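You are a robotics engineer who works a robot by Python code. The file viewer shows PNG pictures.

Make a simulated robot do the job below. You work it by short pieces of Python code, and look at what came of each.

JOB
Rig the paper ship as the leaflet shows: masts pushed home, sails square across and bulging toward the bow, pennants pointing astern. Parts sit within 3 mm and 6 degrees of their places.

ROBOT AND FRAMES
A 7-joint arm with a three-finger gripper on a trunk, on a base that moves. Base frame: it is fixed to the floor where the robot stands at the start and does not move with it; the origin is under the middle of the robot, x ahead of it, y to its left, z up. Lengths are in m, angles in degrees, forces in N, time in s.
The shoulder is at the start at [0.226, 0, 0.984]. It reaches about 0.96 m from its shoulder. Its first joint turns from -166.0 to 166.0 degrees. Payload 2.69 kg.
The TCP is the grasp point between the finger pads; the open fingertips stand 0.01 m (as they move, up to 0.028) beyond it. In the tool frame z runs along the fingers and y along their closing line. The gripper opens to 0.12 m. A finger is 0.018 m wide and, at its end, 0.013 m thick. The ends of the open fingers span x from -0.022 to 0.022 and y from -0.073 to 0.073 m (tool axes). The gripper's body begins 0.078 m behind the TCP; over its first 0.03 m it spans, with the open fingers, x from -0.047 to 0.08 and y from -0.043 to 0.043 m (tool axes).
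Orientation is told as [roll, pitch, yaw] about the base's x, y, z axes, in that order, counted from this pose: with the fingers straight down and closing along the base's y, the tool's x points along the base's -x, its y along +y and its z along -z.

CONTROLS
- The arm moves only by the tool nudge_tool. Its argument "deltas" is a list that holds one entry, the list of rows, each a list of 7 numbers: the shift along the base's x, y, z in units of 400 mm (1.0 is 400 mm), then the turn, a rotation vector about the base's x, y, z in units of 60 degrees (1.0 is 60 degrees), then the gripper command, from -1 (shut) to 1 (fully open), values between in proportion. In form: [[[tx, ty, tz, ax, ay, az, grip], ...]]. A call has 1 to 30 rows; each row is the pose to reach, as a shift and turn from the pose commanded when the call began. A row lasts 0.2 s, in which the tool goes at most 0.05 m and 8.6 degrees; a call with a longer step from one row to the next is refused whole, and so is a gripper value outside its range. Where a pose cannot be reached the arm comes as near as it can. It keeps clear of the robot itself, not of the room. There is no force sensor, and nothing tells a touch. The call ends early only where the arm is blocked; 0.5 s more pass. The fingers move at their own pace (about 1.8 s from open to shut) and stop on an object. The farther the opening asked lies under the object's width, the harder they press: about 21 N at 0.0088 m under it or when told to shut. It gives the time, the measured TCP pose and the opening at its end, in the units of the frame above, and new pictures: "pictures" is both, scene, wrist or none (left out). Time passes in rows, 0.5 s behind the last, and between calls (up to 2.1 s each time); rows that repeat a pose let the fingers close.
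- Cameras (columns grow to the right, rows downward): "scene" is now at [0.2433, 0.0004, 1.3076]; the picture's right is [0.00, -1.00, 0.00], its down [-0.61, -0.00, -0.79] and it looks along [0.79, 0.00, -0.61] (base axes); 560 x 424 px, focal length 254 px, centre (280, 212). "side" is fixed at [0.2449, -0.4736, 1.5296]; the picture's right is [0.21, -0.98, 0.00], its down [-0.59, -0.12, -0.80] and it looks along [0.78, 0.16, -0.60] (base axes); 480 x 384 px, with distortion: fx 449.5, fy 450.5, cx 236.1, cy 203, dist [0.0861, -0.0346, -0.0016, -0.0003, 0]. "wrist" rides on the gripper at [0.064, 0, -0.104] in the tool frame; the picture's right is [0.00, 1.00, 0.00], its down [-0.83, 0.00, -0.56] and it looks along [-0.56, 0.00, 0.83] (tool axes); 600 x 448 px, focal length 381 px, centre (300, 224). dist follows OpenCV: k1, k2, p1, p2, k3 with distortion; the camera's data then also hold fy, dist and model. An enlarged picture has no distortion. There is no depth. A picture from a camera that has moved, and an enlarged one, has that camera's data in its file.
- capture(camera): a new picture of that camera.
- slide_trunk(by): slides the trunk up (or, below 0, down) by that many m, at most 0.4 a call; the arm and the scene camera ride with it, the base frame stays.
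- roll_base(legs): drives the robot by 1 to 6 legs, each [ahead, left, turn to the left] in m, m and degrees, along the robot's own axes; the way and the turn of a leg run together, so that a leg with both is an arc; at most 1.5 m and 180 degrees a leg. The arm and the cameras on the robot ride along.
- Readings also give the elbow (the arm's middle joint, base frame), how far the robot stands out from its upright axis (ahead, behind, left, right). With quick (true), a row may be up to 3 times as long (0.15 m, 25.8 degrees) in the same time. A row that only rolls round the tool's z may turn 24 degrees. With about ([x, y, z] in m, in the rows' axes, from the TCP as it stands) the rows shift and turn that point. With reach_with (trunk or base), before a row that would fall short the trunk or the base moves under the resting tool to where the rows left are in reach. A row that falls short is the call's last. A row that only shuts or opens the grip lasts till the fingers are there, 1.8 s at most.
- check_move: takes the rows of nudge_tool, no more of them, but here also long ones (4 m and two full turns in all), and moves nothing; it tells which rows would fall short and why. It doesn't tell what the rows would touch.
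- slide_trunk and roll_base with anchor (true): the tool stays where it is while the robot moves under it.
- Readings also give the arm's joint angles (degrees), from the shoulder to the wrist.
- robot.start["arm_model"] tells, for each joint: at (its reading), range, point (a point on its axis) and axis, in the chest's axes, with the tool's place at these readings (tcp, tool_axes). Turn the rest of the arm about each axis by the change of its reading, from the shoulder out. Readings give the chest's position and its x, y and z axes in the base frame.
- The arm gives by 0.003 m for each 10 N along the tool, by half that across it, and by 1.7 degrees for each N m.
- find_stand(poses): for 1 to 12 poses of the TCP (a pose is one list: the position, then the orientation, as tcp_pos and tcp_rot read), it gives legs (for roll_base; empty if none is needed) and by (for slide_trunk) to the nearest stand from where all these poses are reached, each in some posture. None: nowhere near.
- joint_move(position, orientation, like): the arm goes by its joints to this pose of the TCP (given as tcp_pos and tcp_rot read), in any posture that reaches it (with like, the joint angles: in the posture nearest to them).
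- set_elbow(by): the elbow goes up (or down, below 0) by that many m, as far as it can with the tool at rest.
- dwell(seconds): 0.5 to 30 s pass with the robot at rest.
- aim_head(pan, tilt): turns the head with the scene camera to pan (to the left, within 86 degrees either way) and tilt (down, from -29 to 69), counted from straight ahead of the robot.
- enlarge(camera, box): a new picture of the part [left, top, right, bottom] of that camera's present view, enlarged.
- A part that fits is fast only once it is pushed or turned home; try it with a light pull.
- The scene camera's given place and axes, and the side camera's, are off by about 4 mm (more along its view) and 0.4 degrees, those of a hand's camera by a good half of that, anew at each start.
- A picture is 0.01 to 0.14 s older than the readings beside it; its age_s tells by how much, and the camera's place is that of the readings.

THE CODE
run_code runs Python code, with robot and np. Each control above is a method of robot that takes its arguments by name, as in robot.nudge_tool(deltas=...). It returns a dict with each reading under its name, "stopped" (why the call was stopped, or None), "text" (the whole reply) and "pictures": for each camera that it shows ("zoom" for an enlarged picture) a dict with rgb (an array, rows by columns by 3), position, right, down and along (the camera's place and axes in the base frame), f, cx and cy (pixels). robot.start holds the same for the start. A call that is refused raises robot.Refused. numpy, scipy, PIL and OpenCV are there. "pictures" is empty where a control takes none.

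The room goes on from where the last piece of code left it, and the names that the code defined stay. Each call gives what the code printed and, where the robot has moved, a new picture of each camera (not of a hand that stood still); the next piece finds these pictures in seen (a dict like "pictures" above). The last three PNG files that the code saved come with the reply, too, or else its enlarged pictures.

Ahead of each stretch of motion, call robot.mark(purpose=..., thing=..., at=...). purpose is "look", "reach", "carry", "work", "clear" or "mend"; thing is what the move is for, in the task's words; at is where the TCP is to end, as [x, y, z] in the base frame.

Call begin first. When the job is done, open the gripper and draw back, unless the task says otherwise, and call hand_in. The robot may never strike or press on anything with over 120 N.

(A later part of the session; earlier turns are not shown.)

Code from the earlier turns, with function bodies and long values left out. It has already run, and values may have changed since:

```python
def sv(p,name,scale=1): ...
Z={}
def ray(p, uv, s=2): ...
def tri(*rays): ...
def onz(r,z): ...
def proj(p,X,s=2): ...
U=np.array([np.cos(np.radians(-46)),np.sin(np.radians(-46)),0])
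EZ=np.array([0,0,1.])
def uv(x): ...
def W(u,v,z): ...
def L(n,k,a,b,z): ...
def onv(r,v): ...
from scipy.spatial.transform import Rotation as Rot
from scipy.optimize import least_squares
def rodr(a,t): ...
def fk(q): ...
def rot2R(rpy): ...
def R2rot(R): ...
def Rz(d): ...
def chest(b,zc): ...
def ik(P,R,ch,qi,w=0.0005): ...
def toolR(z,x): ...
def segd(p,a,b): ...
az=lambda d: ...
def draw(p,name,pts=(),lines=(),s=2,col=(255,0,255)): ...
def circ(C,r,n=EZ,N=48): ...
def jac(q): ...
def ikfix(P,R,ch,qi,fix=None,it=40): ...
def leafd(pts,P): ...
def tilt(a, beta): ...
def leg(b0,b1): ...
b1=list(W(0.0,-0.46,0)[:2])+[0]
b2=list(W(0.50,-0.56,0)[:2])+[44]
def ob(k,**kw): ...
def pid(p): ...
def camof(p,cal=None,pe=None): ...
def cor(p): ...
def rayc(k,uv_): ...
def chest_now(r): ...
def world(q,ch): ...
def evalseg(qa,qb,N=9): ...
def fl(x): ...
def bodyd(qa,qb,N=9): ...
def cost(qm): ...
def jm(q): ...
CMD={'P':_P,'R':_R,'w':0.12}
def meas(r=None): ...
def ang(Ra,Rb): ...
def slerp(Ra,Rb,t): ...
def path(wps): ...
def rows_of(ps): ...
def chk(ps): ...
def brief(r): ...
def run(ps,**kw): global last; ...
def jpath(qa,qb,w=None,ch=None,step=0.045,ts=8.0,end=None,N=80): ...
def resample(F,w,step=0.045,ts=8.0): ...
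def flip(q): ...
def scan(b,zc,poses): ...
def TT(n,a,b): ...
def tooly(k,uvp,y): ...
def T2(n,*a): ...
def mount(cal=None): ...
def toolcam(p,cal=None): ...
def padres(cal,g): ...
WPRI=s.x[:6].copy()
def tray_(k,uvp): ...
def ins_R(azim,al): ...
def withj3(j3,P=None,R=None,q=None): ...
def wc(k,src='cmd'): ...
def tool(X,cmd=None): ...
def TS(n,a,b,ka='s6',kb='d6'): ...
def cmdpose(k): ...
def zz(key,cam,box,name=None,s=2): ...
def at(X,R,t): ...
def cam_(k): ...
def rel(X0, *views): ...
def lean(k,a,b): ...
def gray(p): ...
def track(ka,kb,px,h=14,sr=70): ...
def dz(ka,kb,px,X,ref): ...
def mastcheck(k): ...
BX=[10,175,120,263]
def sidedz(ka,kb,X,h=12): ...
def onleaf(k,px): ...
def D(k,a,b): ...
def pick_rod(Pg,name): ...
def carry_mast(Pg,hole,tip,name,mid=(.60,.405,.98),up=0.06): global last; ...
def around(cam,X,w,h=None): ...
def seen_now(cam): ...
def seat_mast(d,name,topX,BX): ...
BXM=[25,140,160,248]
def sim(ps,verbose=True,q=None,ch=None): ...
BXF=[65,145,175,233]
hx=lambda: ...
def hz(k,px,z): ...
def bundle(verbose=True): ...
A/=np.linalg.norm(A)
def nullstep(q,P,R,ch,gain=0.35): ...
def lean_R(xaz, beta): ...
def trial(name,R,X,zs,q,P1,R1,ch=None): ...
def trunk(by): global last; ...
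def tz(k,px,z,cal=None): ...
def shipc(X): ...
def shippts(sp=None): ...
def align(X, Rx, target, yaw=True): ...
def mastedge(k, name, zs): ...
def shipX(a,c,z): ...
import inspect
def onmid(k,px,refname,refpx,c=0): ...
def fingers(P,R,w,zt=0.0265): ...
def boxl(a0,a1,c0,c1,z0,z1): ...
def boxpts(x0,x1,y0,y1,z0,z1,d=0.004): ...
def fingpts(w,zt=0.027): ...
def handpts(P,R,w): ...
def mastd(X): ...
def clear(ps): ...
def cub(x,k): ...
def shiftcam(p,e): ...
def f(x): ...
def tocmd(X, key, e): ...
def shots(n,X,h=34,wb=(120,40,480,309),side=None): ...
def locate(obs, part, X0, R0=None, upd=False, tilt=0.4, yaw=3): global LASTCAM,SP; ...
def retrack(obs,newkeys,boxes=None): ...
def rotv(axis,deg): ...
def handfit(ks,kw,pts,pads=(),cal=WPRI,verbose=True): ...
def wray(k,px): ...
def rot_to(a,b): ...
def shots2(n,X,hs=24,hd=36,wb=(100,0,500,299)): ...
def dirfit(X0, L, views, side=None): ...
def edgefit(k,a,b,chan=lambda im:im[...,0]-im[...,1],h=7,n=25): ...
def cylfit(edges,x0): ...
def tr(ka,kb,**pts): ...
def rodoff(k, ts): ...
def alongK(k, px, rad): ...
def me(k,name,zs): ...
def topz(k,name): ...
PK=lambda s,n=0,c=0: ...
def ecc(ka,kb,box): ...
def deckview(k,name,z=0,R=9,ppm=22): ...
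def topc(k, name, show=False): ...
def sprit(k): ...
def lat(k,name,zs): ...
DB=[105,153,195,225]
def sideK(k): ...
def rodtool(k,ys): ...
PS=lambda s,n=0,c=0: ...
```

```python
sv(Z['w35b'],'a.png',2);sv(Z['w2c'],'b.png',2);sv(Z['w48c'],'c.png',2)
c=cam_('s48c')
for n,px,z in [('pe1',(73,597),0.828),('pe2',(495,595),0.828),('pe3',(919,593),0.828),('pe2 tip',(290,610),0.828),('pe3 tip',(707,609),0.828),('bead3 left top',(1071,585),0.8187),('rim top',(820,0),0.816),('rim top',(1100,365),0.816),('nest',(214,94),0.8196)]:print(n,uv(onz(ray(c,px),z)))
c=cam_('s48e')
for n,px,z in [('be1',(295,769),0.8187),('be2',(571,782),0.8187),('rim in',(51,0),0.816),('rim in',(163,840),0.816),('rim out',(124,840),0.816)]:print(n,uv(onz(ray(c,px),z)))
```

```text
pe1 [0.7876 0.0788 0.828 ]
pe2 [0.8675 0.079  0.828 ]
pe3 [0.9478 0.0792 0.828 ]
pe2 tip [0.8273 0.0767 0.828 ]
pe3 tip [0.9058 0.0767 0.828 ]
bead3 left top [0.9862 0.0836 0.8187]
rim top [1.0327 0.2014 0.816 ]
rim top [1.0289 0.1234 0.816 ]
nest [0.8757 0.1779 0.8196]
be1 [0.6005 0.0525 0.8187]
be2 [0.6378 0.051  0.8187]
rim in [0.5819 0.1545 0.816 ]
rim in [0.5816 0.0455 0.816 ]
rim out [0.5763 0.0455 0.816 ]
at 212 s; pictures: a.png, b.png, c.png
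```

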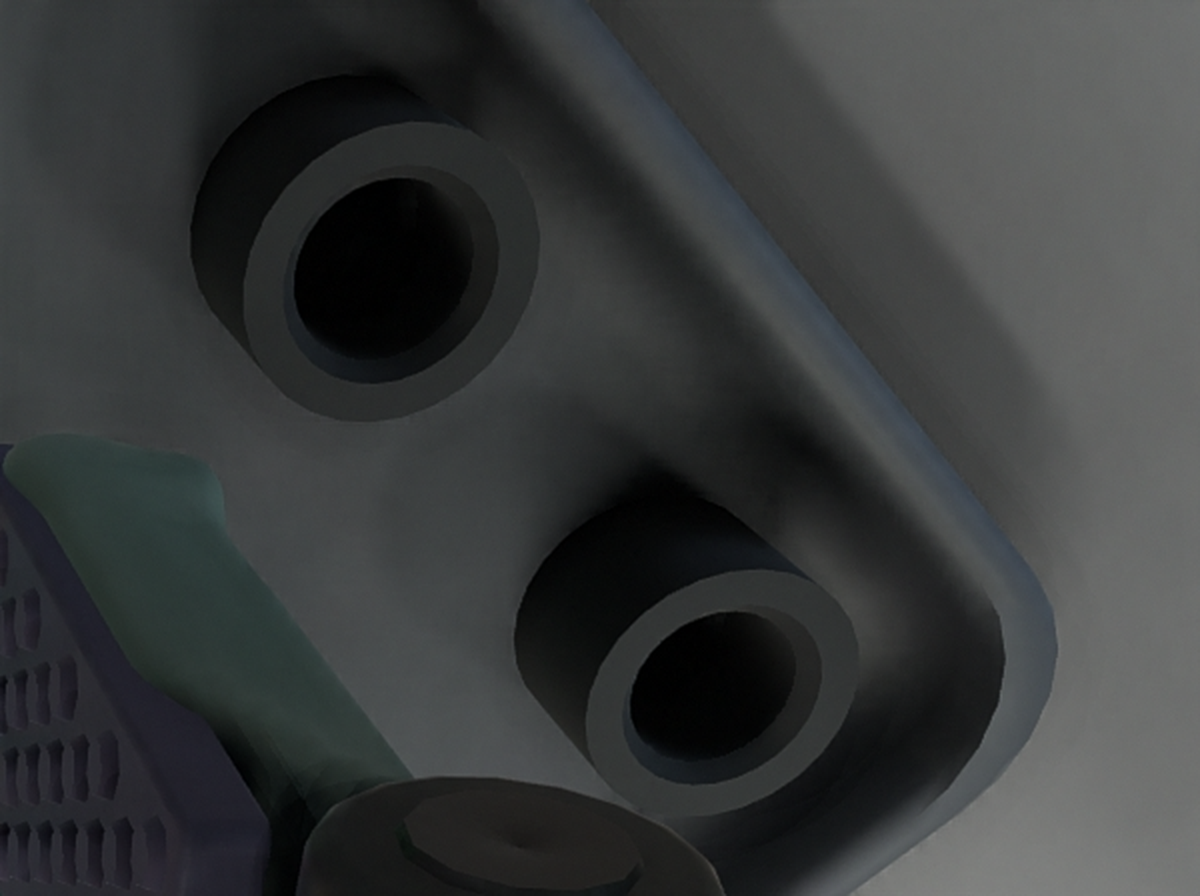

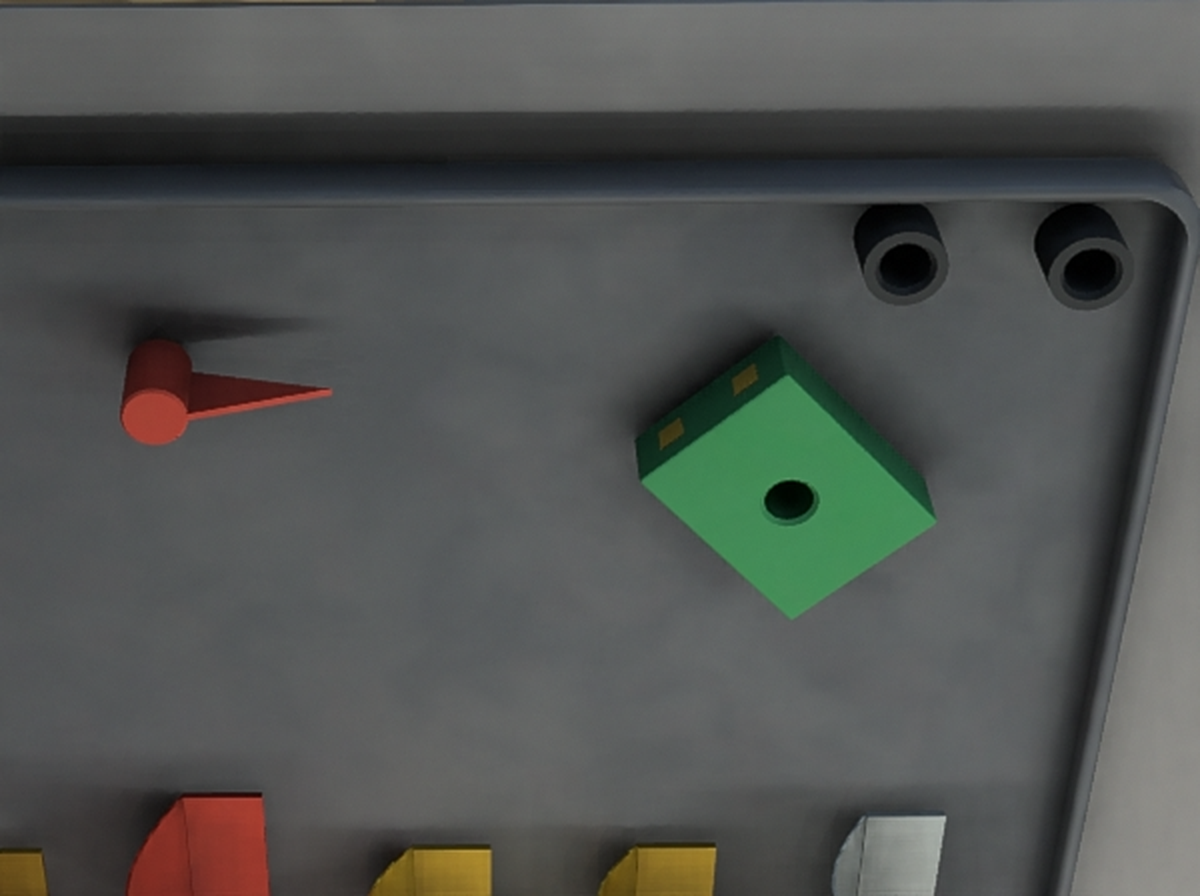

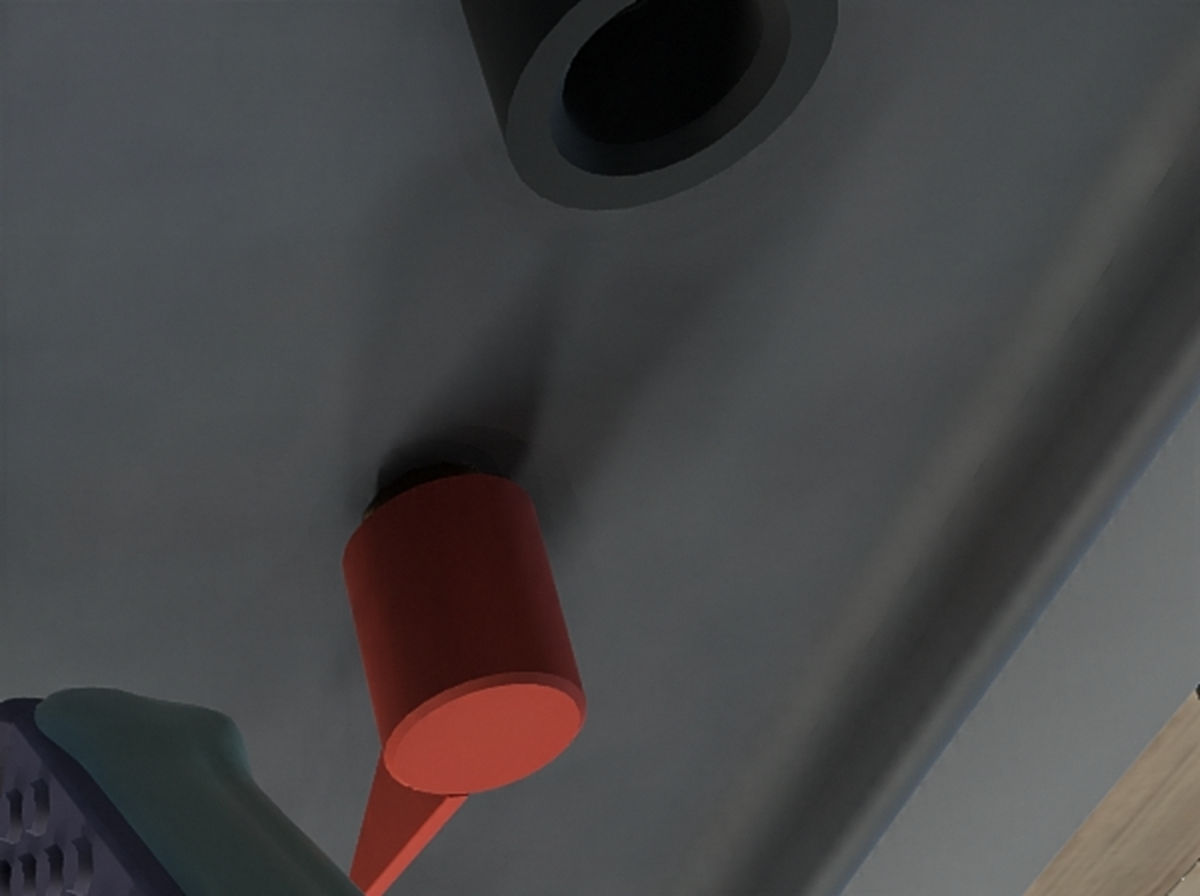

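```python
def sect(k,px,axis):
    o,d_=ray(cam_(k),px);return o,d_
for z in (0.812,0.814,0.816,0.818,0.820):
    print('z',z,'left in: scene %.4f wrist %.4f'%(uv(onz(ray(cam_('s48e'),(163,840)),z))[0],uv(onz(ray(cam_('w35b'),(925,810)),z))[0]),
      'left out: scene %.4f wrist %.4f w2c %.4f'%(uv(onz(ray(cam_('s48e'),(124,840)),z))[0],uv(onz(ray(cam_('w35b'),(835,892)),z))[0],uv(onz(ray(cam_('w2c'),(1187,290)),z))[0]),
      'front out: w35b %.4f'%uv(onz(ray(cam_('w35b'),(800,280)),z))[1],'front in: w2c %.4f'%uv(onz(ray(cam_('w2c'),(1000,200)),z))[1])
for k,p1,p2 in [('w35b',(722,692),(391,272)),('w2c',(1092,273),(905,269)),('s48e',(295,769),(571,782))]:
    print(k,uv(onz(ray(cam_(k),p1),0.8187)),uv(onz(ray(cam_(k),p2),0.8187)))
print('w35b bead foot',uv(onz(ray(cam_('w35b'),(190,240)),0.806)),uv(onz(ray(cam_('w35b'),(245,300)),0.8187)))
c=cam_('w35b');b1=onz(ray(c,(722,692)),0.8187);b2=onz(ray(c,(391,272)),0.8187)
Ls=[[b+0.0085*az(t)+dz*EZ for t in range(0,361,15)] for b in (b1,b2) for dz in (0,-0.0127)]
draw(c,'a.png',lines=Ls)
for k in ['w48c']:
    print(uv(onz(ray(cam_(k),(672,60)),0.8187)))
```

```text
Traceback (most recent call last):
  File "code170", line 5, in <module>
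    'left out: scene %.4f wrist %.4f w2c %.4f'%(uv(onz(ray(cam_('s48e'),(124,840)),z))[0],uv(onz(ray(cam_('w35b'),(835,892)),z))[0],uv(onz(ray(cam_('w2c'),(1187,290)),z))[0]),
                                                                                                                                               ~~~~^^^^^^^
  File "code50", line 2, in cam_
    def cam_(k): return wc(k) if Z[k]['cam']=='wrist' else cor(Z[k])
                        ~~^^^
  File "code45", line 4, in wc
    P,R=p['cmd'] if src=='cmd' else meas(p['rd']);o,Rm=mount();q=dict(p);Rc=R@Rm
        ~^^^^^^^
KeyError: 'cmd'
at 212 s; pictures: none, as the robot has not moved
```

```python
r=robot.capture(camera='scene');sv(r['pictures']['scene'],'a.png',2)
r2=robot.capture(camera='side');sv(r2['pictures']['side'],'b.png',2)
print(r['text'])
print([k for k in Z.keys()][:400])
```

```text
taken
['side_hull', 'scene_hull', 'scene_1', 'side_t1', 'side_t2', 'side_t3', 'scene_t', 'side_t4', 'side_all', 'scene_all', 'wrist_all', 'side_card', 'scene_chair', 'up', 'up2', 'floor', 'sc2', 'w2a', 'w2b', 'w2c', 'w2d', 's2a', 's2b', 's2c', 's2d', 'h_sc', 'h_sd', 'w035', 'leaf', 'w3', 's3h', 's3t', 's3t2', 's3g', 'w3f', 'w3s', 'w4', 's4', 'w5', 's6', 'd6', 'w6', 'w6t', 'w6h', 'w7', 's7', 'd7', 'w8', 's8', 's9', 's10', 'd10', 'd11', 'd12', 'd13', 'd14', 'd15', 's15', 'w15', 'd16', 'w16', 'L2', 'L3', 'd17', 'd18', 'w18', 'd19', 'w20', 'w21', 's21', 'd21', 'da', 'db', 's22', 'dc', 'dd', 'de', 'df', 's23', 'dg', 's24', 'dh', 'di', 'dj', 'dk', 'w25', 'w26', 's26', 'd26', 'd27', 's27', 'd28', 's28', 'w28', 'd29', 'd30', 'd31', 'd32', 'w32', 's33', 'd33', 'w34', 'w35', 'w35b', 'w36', 'w37', 's37', 'd37', 'w38', 'w39', 's38', 'd40', 'w40', 'd41', 'w41', 'w42', 'd42', 'd43', 's43', 'w44', 'd44', 's45', 'd45', 'w45',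 'w46', 's46', 'w47', 's47', 'w48', 'd48', 's48a', 's48b', 'w48b', 's48c', 's48d', 's48e', 's48f', 's48g', 'w48c', 'w48d', 'w48e', 'w49', 's50', 'w50', 'd50', 's51', 'w51', 'd51', 's52', 'w52', 'd52', 's53', 'w53', 'd53', 's54', 'w54', 'L54', 'L54b', 's55', 'w55', 'd55', 's56', 'w56', 's57', 'w57', 'd57', 's58', 'w58', 'd58', 's59', 'd59', 's60', 'w60', 'd60', 's61', 'd61', 's62', 'd62', 's63', 'w63', 'd63', 's64', 'd64', 's65', 'w65', 'd65', 'L65a', 'L65b', 'd65m', 's66', 'w66', 'd66', 's67', 'w67', 'd67', 's68', 'd68', 's69', 'w69', 'd69', 's70', 'd70', 's71', 'd71', 's72', 'w72', 'd72', 's73', 'd73', 's74', 'w74', 'd74', 'd75', 'w75', 'd76', 'd77', 's78', 'w78', 'd78', 'w79', 'd79', 'w80', 'd80', 's80', 'd81', 'd82', 'w82', 'd83', 'w83', 'w83b', 'd84', 'w84', 's84', 'd85', 'w85', 'd86', 'd87']
at 212 s; pictures: a.png, b.png
```

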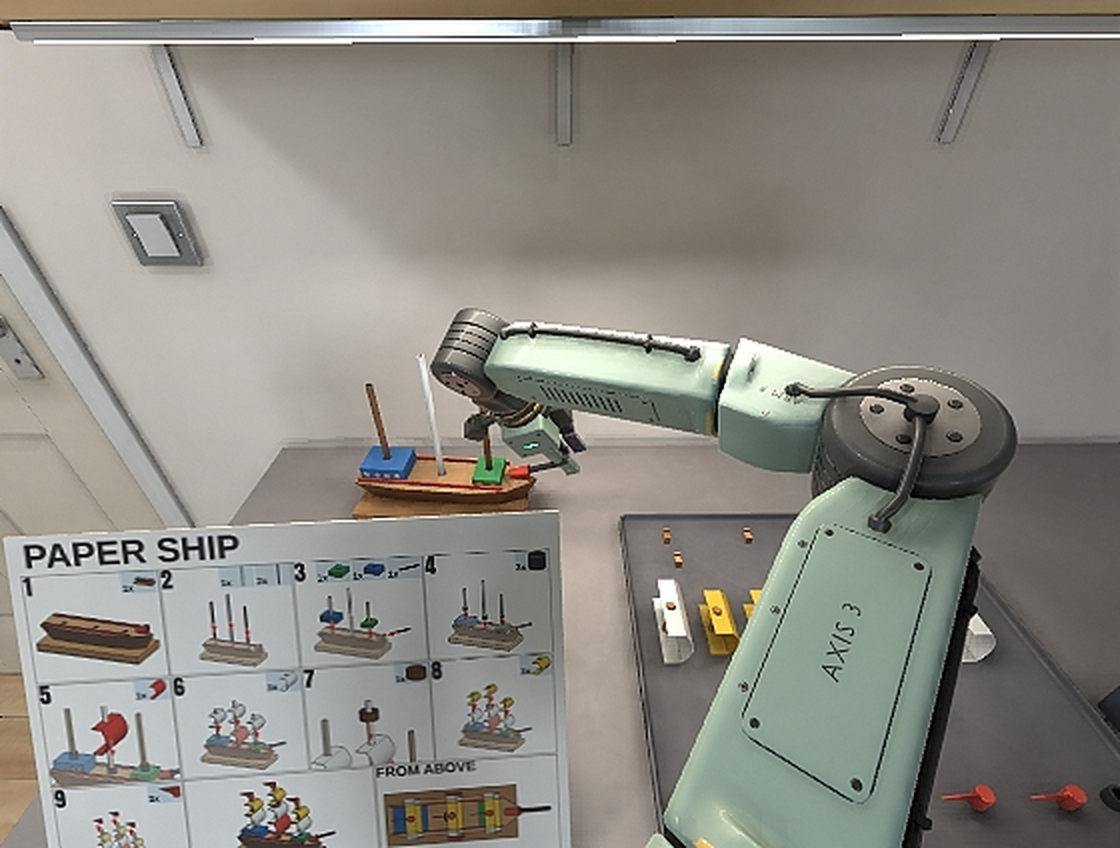

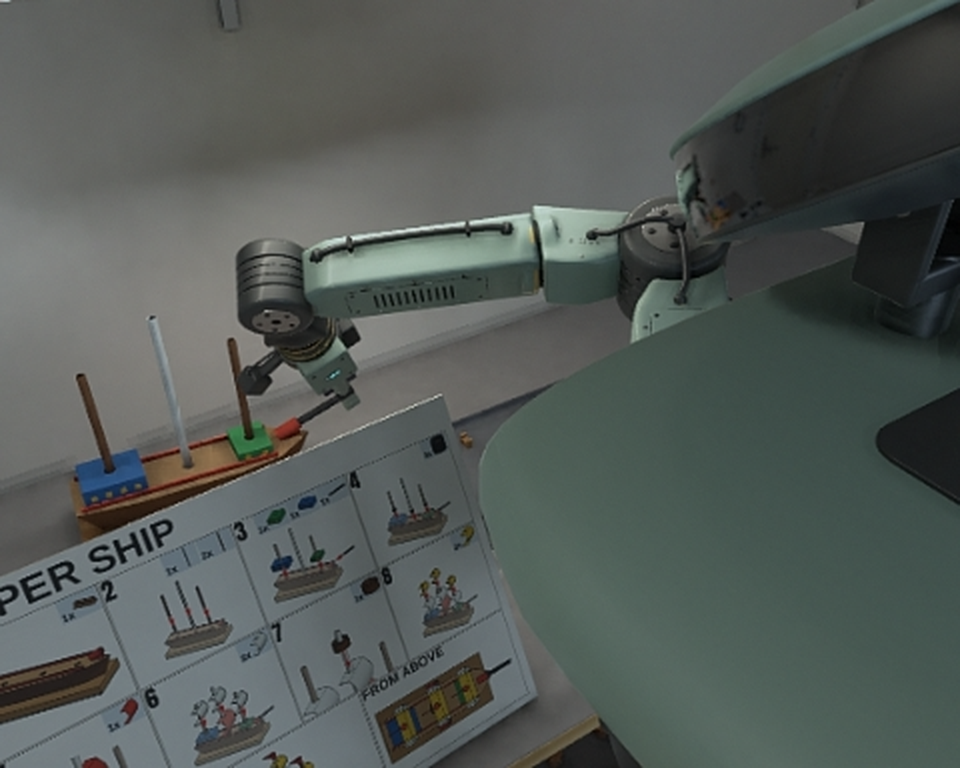

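```python
zz('Lx1','scene',[205,268,285,328],'a.png')
zz('Lx2','scene',[15,330,155,424],'b.png')
zz('Lx3','scene',[145,322,285,424],'c.png')
```

```text
at 212 s; pictures: a.png, b.png, c.png
```

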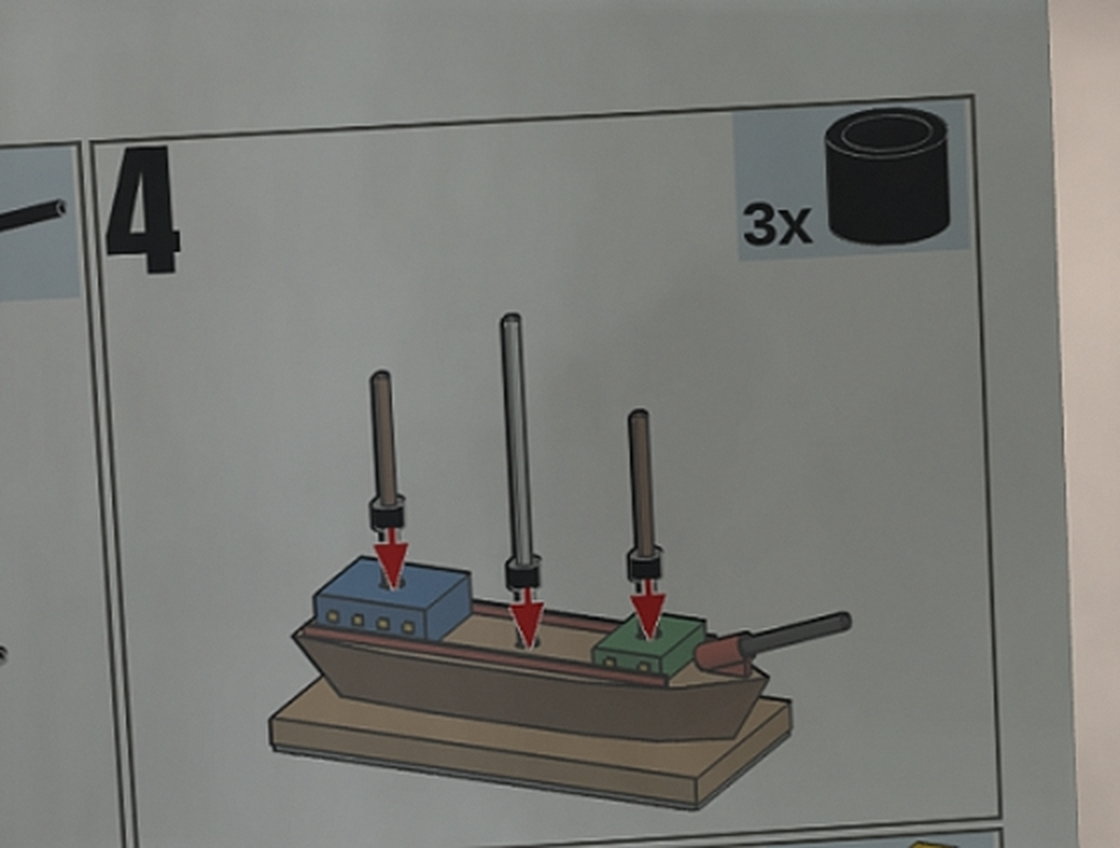

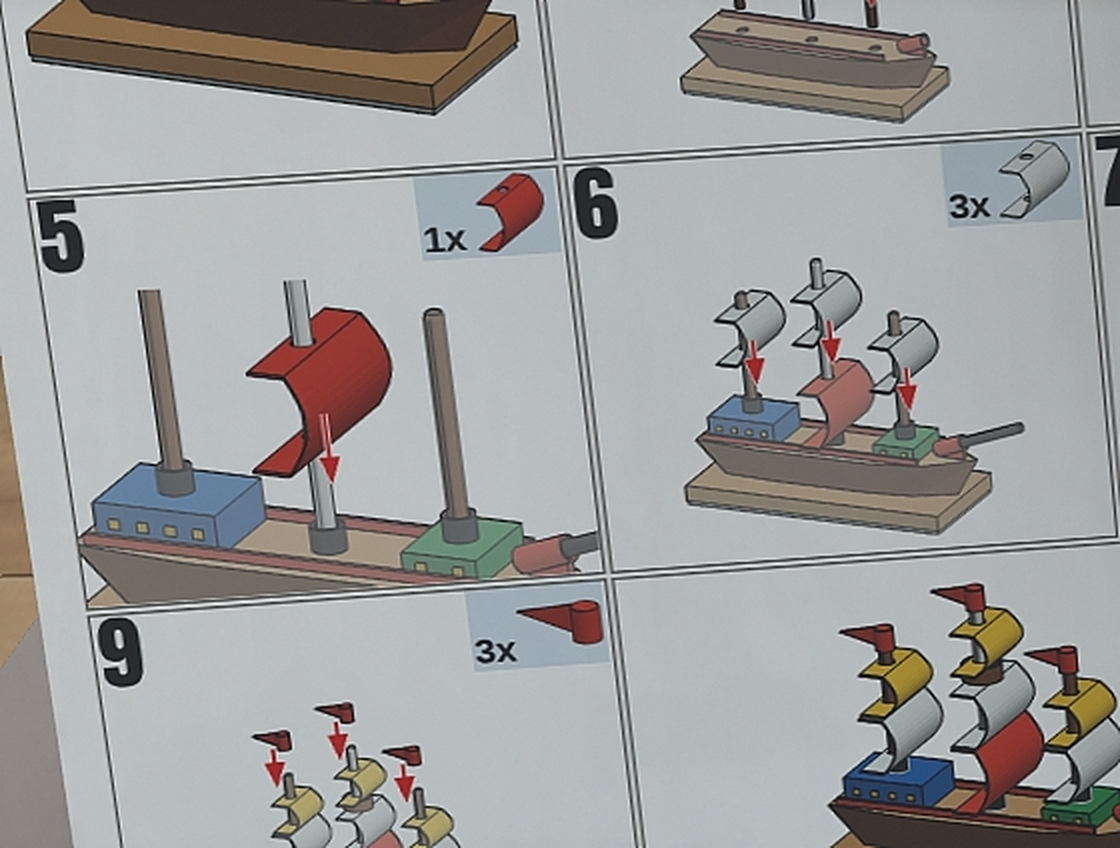

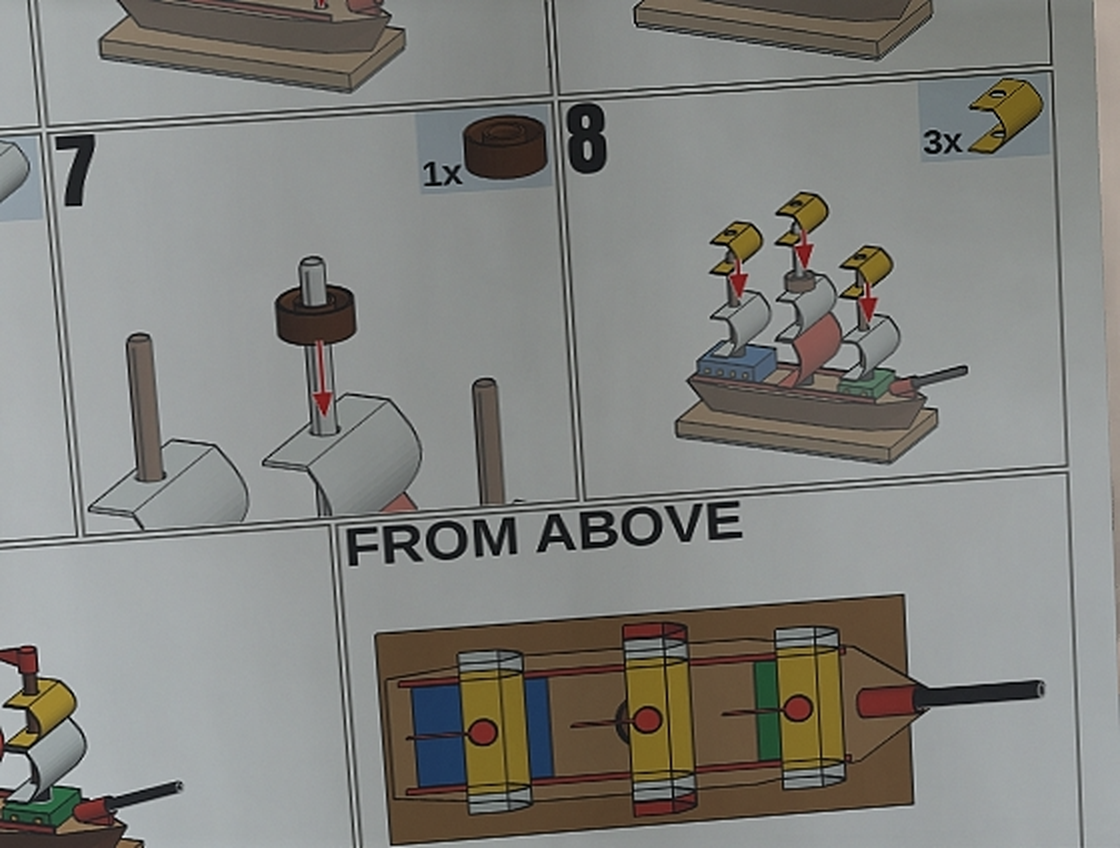

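```python
sv(Z['w35b'],'a.png',2);sv(Z['s48e'],'b.png',2);sv(Z['w48'],'c.png',2)
```

```text
at 212 s; pictures: a.png, b.png, c.png
```

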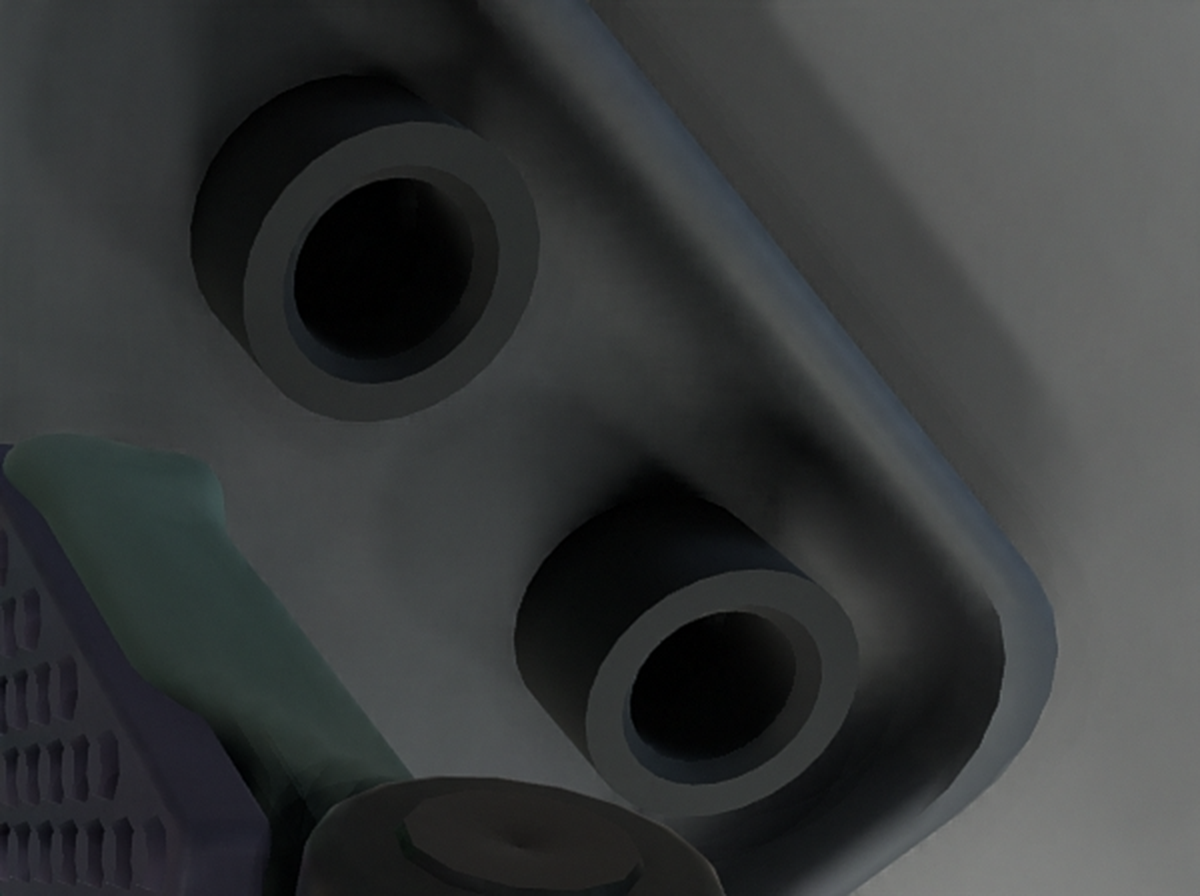

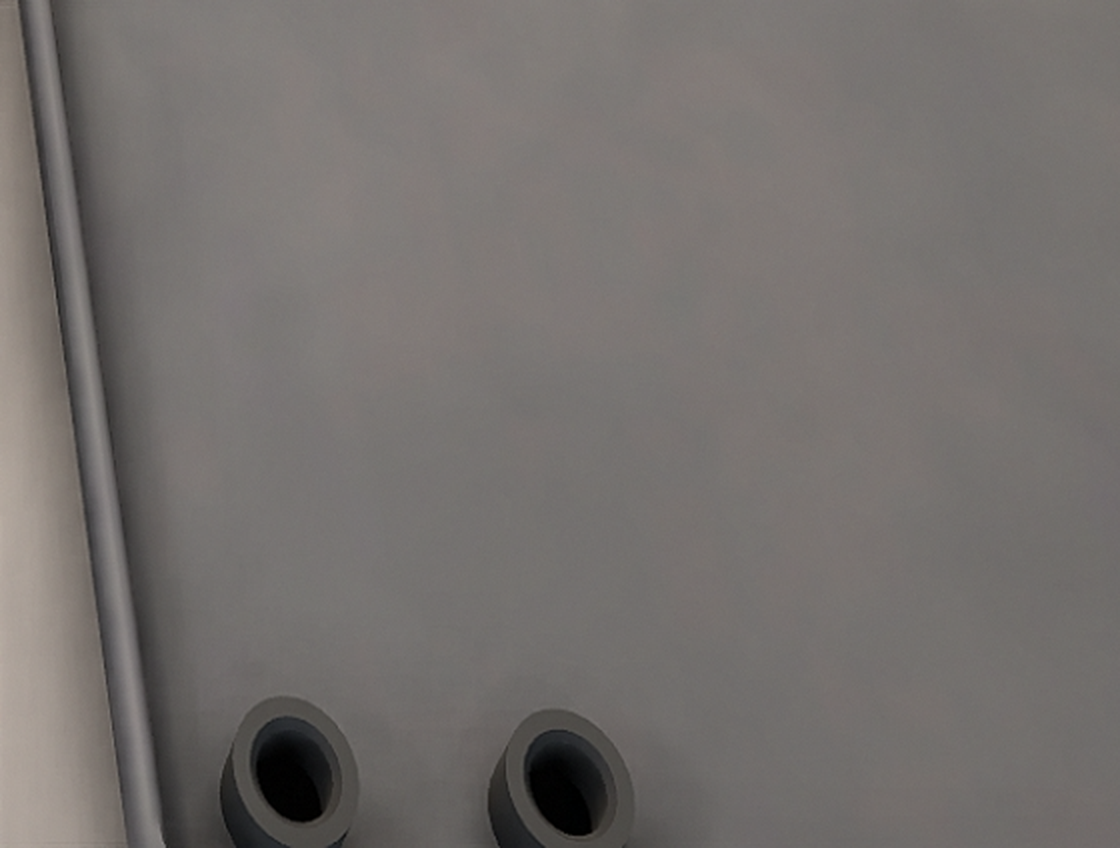

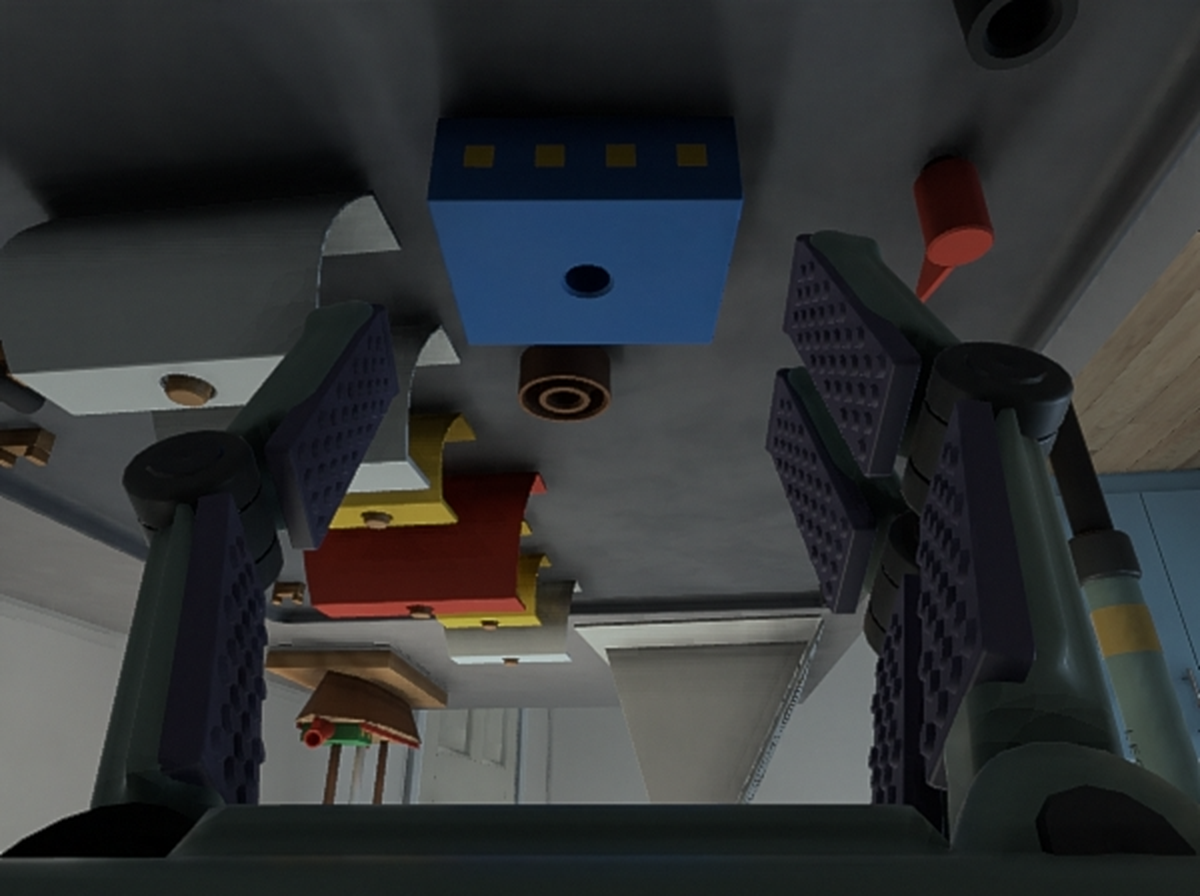

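```python
be3=W(0.994,0.080,0.8187)
Rb=lean_R(180,0)
P0,R0_=CMD['P'].copy(),CMD['R'].copy()
P1=P0-0.028*R0_[:,2]
P2=P1+0.05*U+0.02*EZ
Pab=W(0.992,0.080,0.8187+0.027+0.022)
print(uv(P1),uv(P2))
F=[(P1,R0_),(P2,R0_),(W(0.75,0.27,0.97),slerp(R0_,Rb,0.6)),(W(0.95,0.11,0.93),Rb),(Pab,Rb)]
ps=path([(P1,R0_,0.019,0.03)])+resample(F,0.030)
sim(ps);clear(ps);chk(ps)
for p in ps:print(uv(p[0]))
```

```text
[0.4884 0.4344 0.9453] [0.5384 0.4344 0.9653]
sim: n 16 q [116.  92. -82.  95.  93. -98.  70.] elbow [ 0.8351 -0.2415  1.0497] min elbow z 1.050 leaf 0.115 err 0.0000 wrist top 1.169 margin 13
hand: leaflet 0.111 masts mm {'A': np.float64(138.4), 'M': np.float64(72.6), 'F': np.float64(42.6)} lowest z 0.8407
every row is in reach
[0.4884 0.4344 0.9453]
[0.5294 0.4344 0.9617]
[0.5656 0.4133 0.9659]
[0.6004 0.3862 0.9667]
[0.6353 0.3591 0.9675]
[0.6701 0.3321 0.9682]
[0.705 0.305 0.969]
[0.7398 0.2779 0.9698]
[0.7741 0.2507 0.9652]
[0.8081 0.2235 0.9584]
[0.8422 0.1963 0.9516]
[0.8762 0.169  0.9448]
[0.9103 0.1418 0.9379]
[0.9443 0.1145 0.9311]
[0.9691 0.0964 0.9017]
[0.992  0.08   0.8677]
at 212 s; pictures: scene, wrist, side
```

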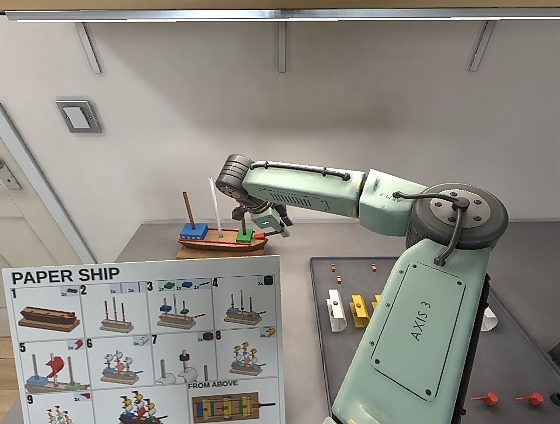

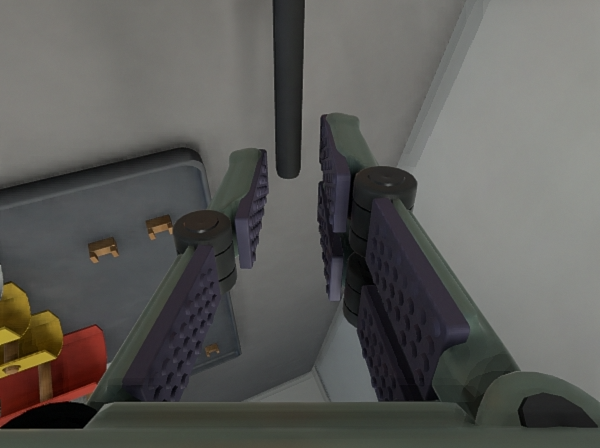

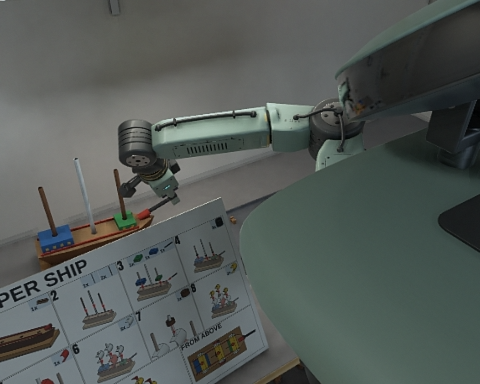

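```python
P1=P0-0.032*R0_[:,2];P2=P1+0.05*A+0.02*EZ
F=[(P1,R0_),(P2,R0_),(W(0.75,0.27,0.97),slerp(R0_,Rb,0.6)),(W(0.95,0.11,0.93),Rb),(Pab,Rb)]
robot.mark(purpose='clear',thing='bowsprit',at=fl(P1))
run(path([(P1,R0_,0.019,0.02)]))
robot.mark(purpose='reach',thing='black bead',at=fl(Pab))
run(resample(F,0.028))
shots2(90,be3,hs=26,hd=0,wb=(100,0,500,299))
zz('d90','side',[0,140,165,272],'d90.png')
print([topc('d90',n) for n in 'AMF'])
```

```text
t 212.9 tcp [0.4868 0.4327 0.9491] dev mm(u,v,z) [-0.1 -0.1  0.4] rot dev 0.20 w 0.0193 q [43.9, 111.1, -88.2, 107.8, 79.3, -95.9, 153.9] elbow [0.7041 0.152  1.1613] chest z 1.0329 stopped None
t 216.3 tcp [0.9922 0.0799 0.867 ] dev mm(u,v,z) [ 0.2 -0.1 -0.7] rot dev 0.25 w 0.0281 q [116.4, 92.9, -82.7, 95.4, 93.7, -97.1, 69.5] elbow [ 0.8362 -0.2438  1.0564] chest z 1.0329 stopped None
Traceback (most recent call last):
  File "code128", line 5, in shots2
    zz('s%s'%n,'scene',[int(c[0]-w_),int(c[1]-hs),int(c[0]+w_),int(c[1]+hs)],'s%s.png'%n)
    ~~^^^^^^^^^^^^^^^^^^^^^^^^^^^^^^^^^^^^^^^^^^^^^^^^^^^^^^^^^^^^^^^^^^^^^^^^^^^^^^^^^^^
  File "code49", line 9, in zz
    p=_zz(key,cam,box,name,s)
  File "code38", line 5, in zz
    p=zoom(cam,box);p['cam']=cam;p['rd']={k:v for k,v in last.items() if k not in('pictures','text')};p['cmd']=(CMD['P'].copy(),CMD['R'].copy());Z[key]=p
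  File "code1", line 12, in zoom
    r=robot.enlarge(camera=cam,box=box)
Refused: 589 is not a number from 0 to 560
at 216 s; pictures: scene, wrist, side
```

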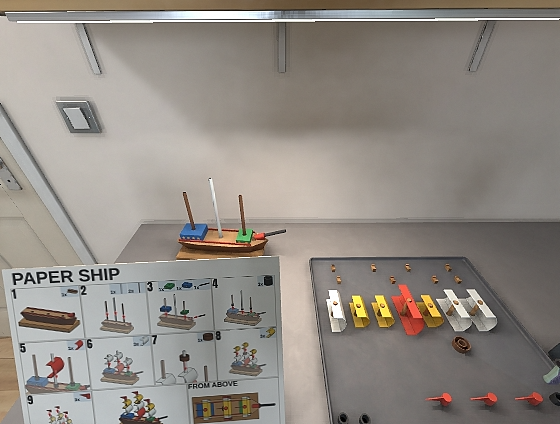

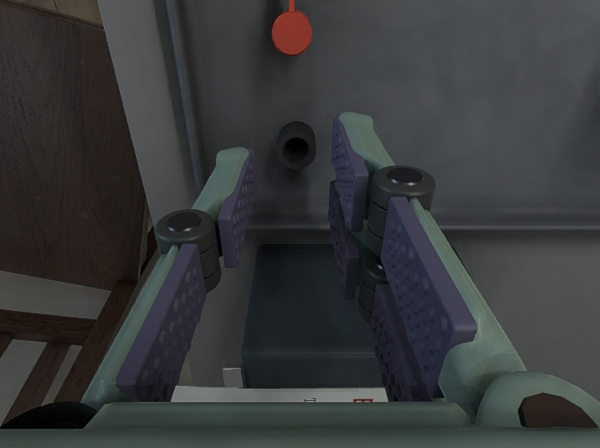

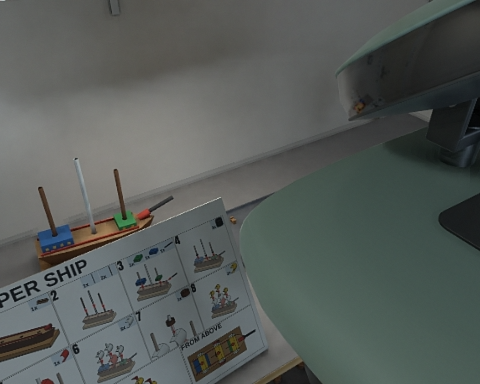

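```python
zz('s90','scene',[494,370,560,420],'s90.png')
zz('w90','wrist',[130,0,470,254],'w90.png')
zz('w90b','wrist',[246,108,346,183],'w90b.png')
zz('d90','side',[0,140,165,272])
print([topc('d90',n) for n in 'AMF'])
```

```text
[(-0.6, -0.26), (-0.7, -0.35), (-0.45, 0.25)]
at 216 s; pictures: s90.png, w90.png, w90b.png
```

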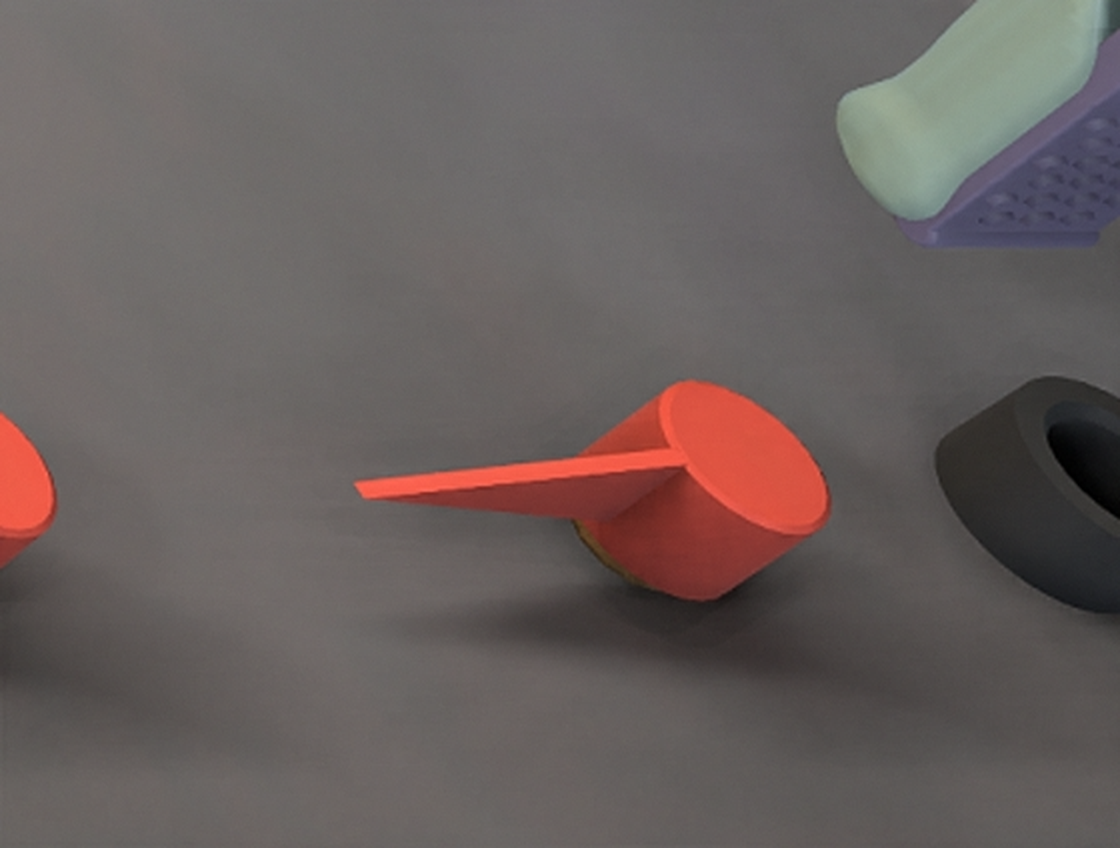

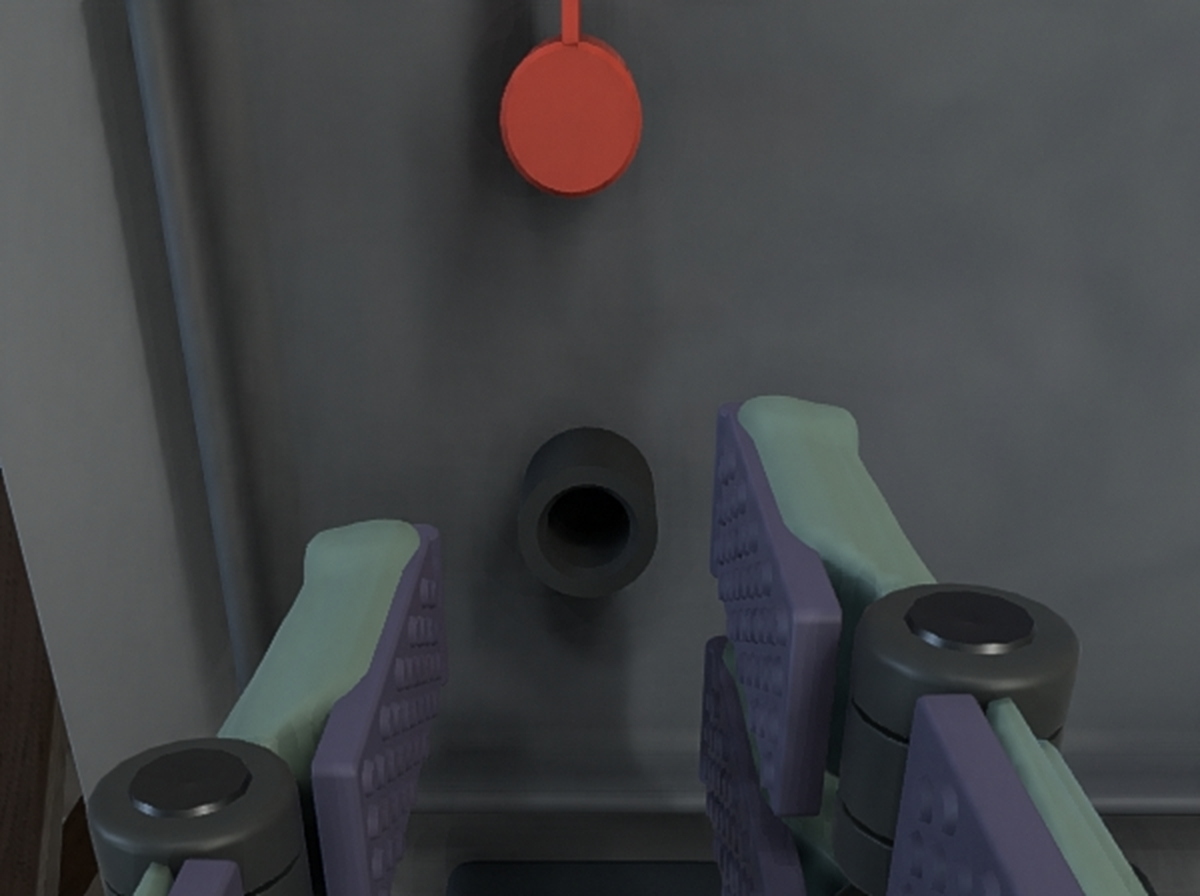

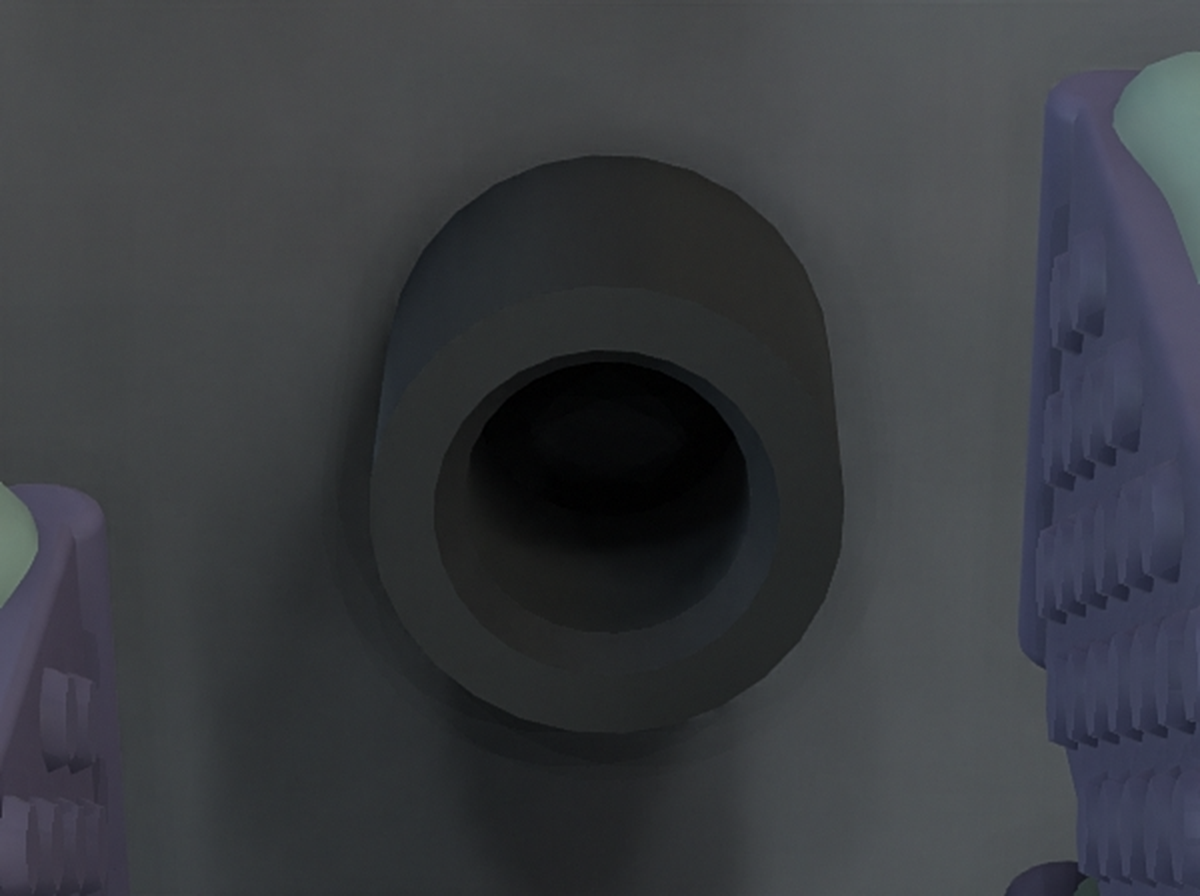

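```python
def ringt(k,circles,X0,n0,fitn=False,freer=False,show=True):
    # circles: (radius m, offset along the axis m, [pixels]); tool frame of the wrist picture k
    c=toolcam(Z[k],WPRI);n0=np.array(n0,float)/np.linalg.norm(n0)
    def f(x):
        n=Rot.from_rotvec([x[3],x[4],x[5]]).apply(n0);r=[]
        for rad,off,pxs in circles:
            for px in pxs:
                o,d=ray(c,px);X=x[:3]+off*n;t=((X-o)@n)/(d@n);r.append((np.linalg.norm(o+t*d-X)-rad)/0.00008)
        return np.r_[r,np.degrees(x[3:6])/(5 if fitn else 0.01)]
    s=least_squares(f,np.r_[X0,0,0,0],x_scale=0.001);n=Rot.from_rotvec(s.x[3:6]).apply(n0)
    if show:print('ring tool mm',np.round(s.x[:3]*1000,2),'axis',np.round(n,3),'max res mm %.2f'%(np.abs(s.fun[:-3]).max()*0.08))
    return s.x[:3],n
t,n=ringt('w90b',[(0.0085,0,[(371,505),(843,505),(607,733),(607,285)]),(0.0085,0.0127,[(607,156),(433,243),(790,255)])],np.array([0,0,0.049]),[0,0,1])
print('world',uv(CMD['P']+CMD['R']@t))
for z in (0.046,0.048,0.05):print(tz('w90b',(607,509),z))
print(uv(tri(wray('w90',(571,117)),ray(cam_('s90'),(745,456)))[0]),tri(wray('w90',(571,117)),ray(cam_('s90'),(745,456)))[1])
print(BX,BXM,BXF,DB)
for n,b in zip('AMF',(BX,BXM,BXF)):
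    zz('dtmp','side',list(b));print(n,topc('dtmp',n))
```

```text
ring tool mm [-0.21  0.86 47.23] axis [ 0. -0.  1.] max res mm 0.22
world [0.9922 0.0809 0.8205]
[ 0.4783  0.8929 46.    ]
[-0.3577  0.8769 48.    ]
[-1.1938  0.8609 50.    ]
[0.946  0.0792 0.8301] [0.0004 0.0004]
[10, 175, 120, 263] [25, 140, 160, 248] [65, 145, 175, 233] [105, 153, 195, 225]
A (-0.62, -0.16)
M (-0.62, -0.26)
F (-0.44, 0.47)
at 216 s; pictures: 517_zoom.png, 518_zoom.png, 519_zoom.png
```

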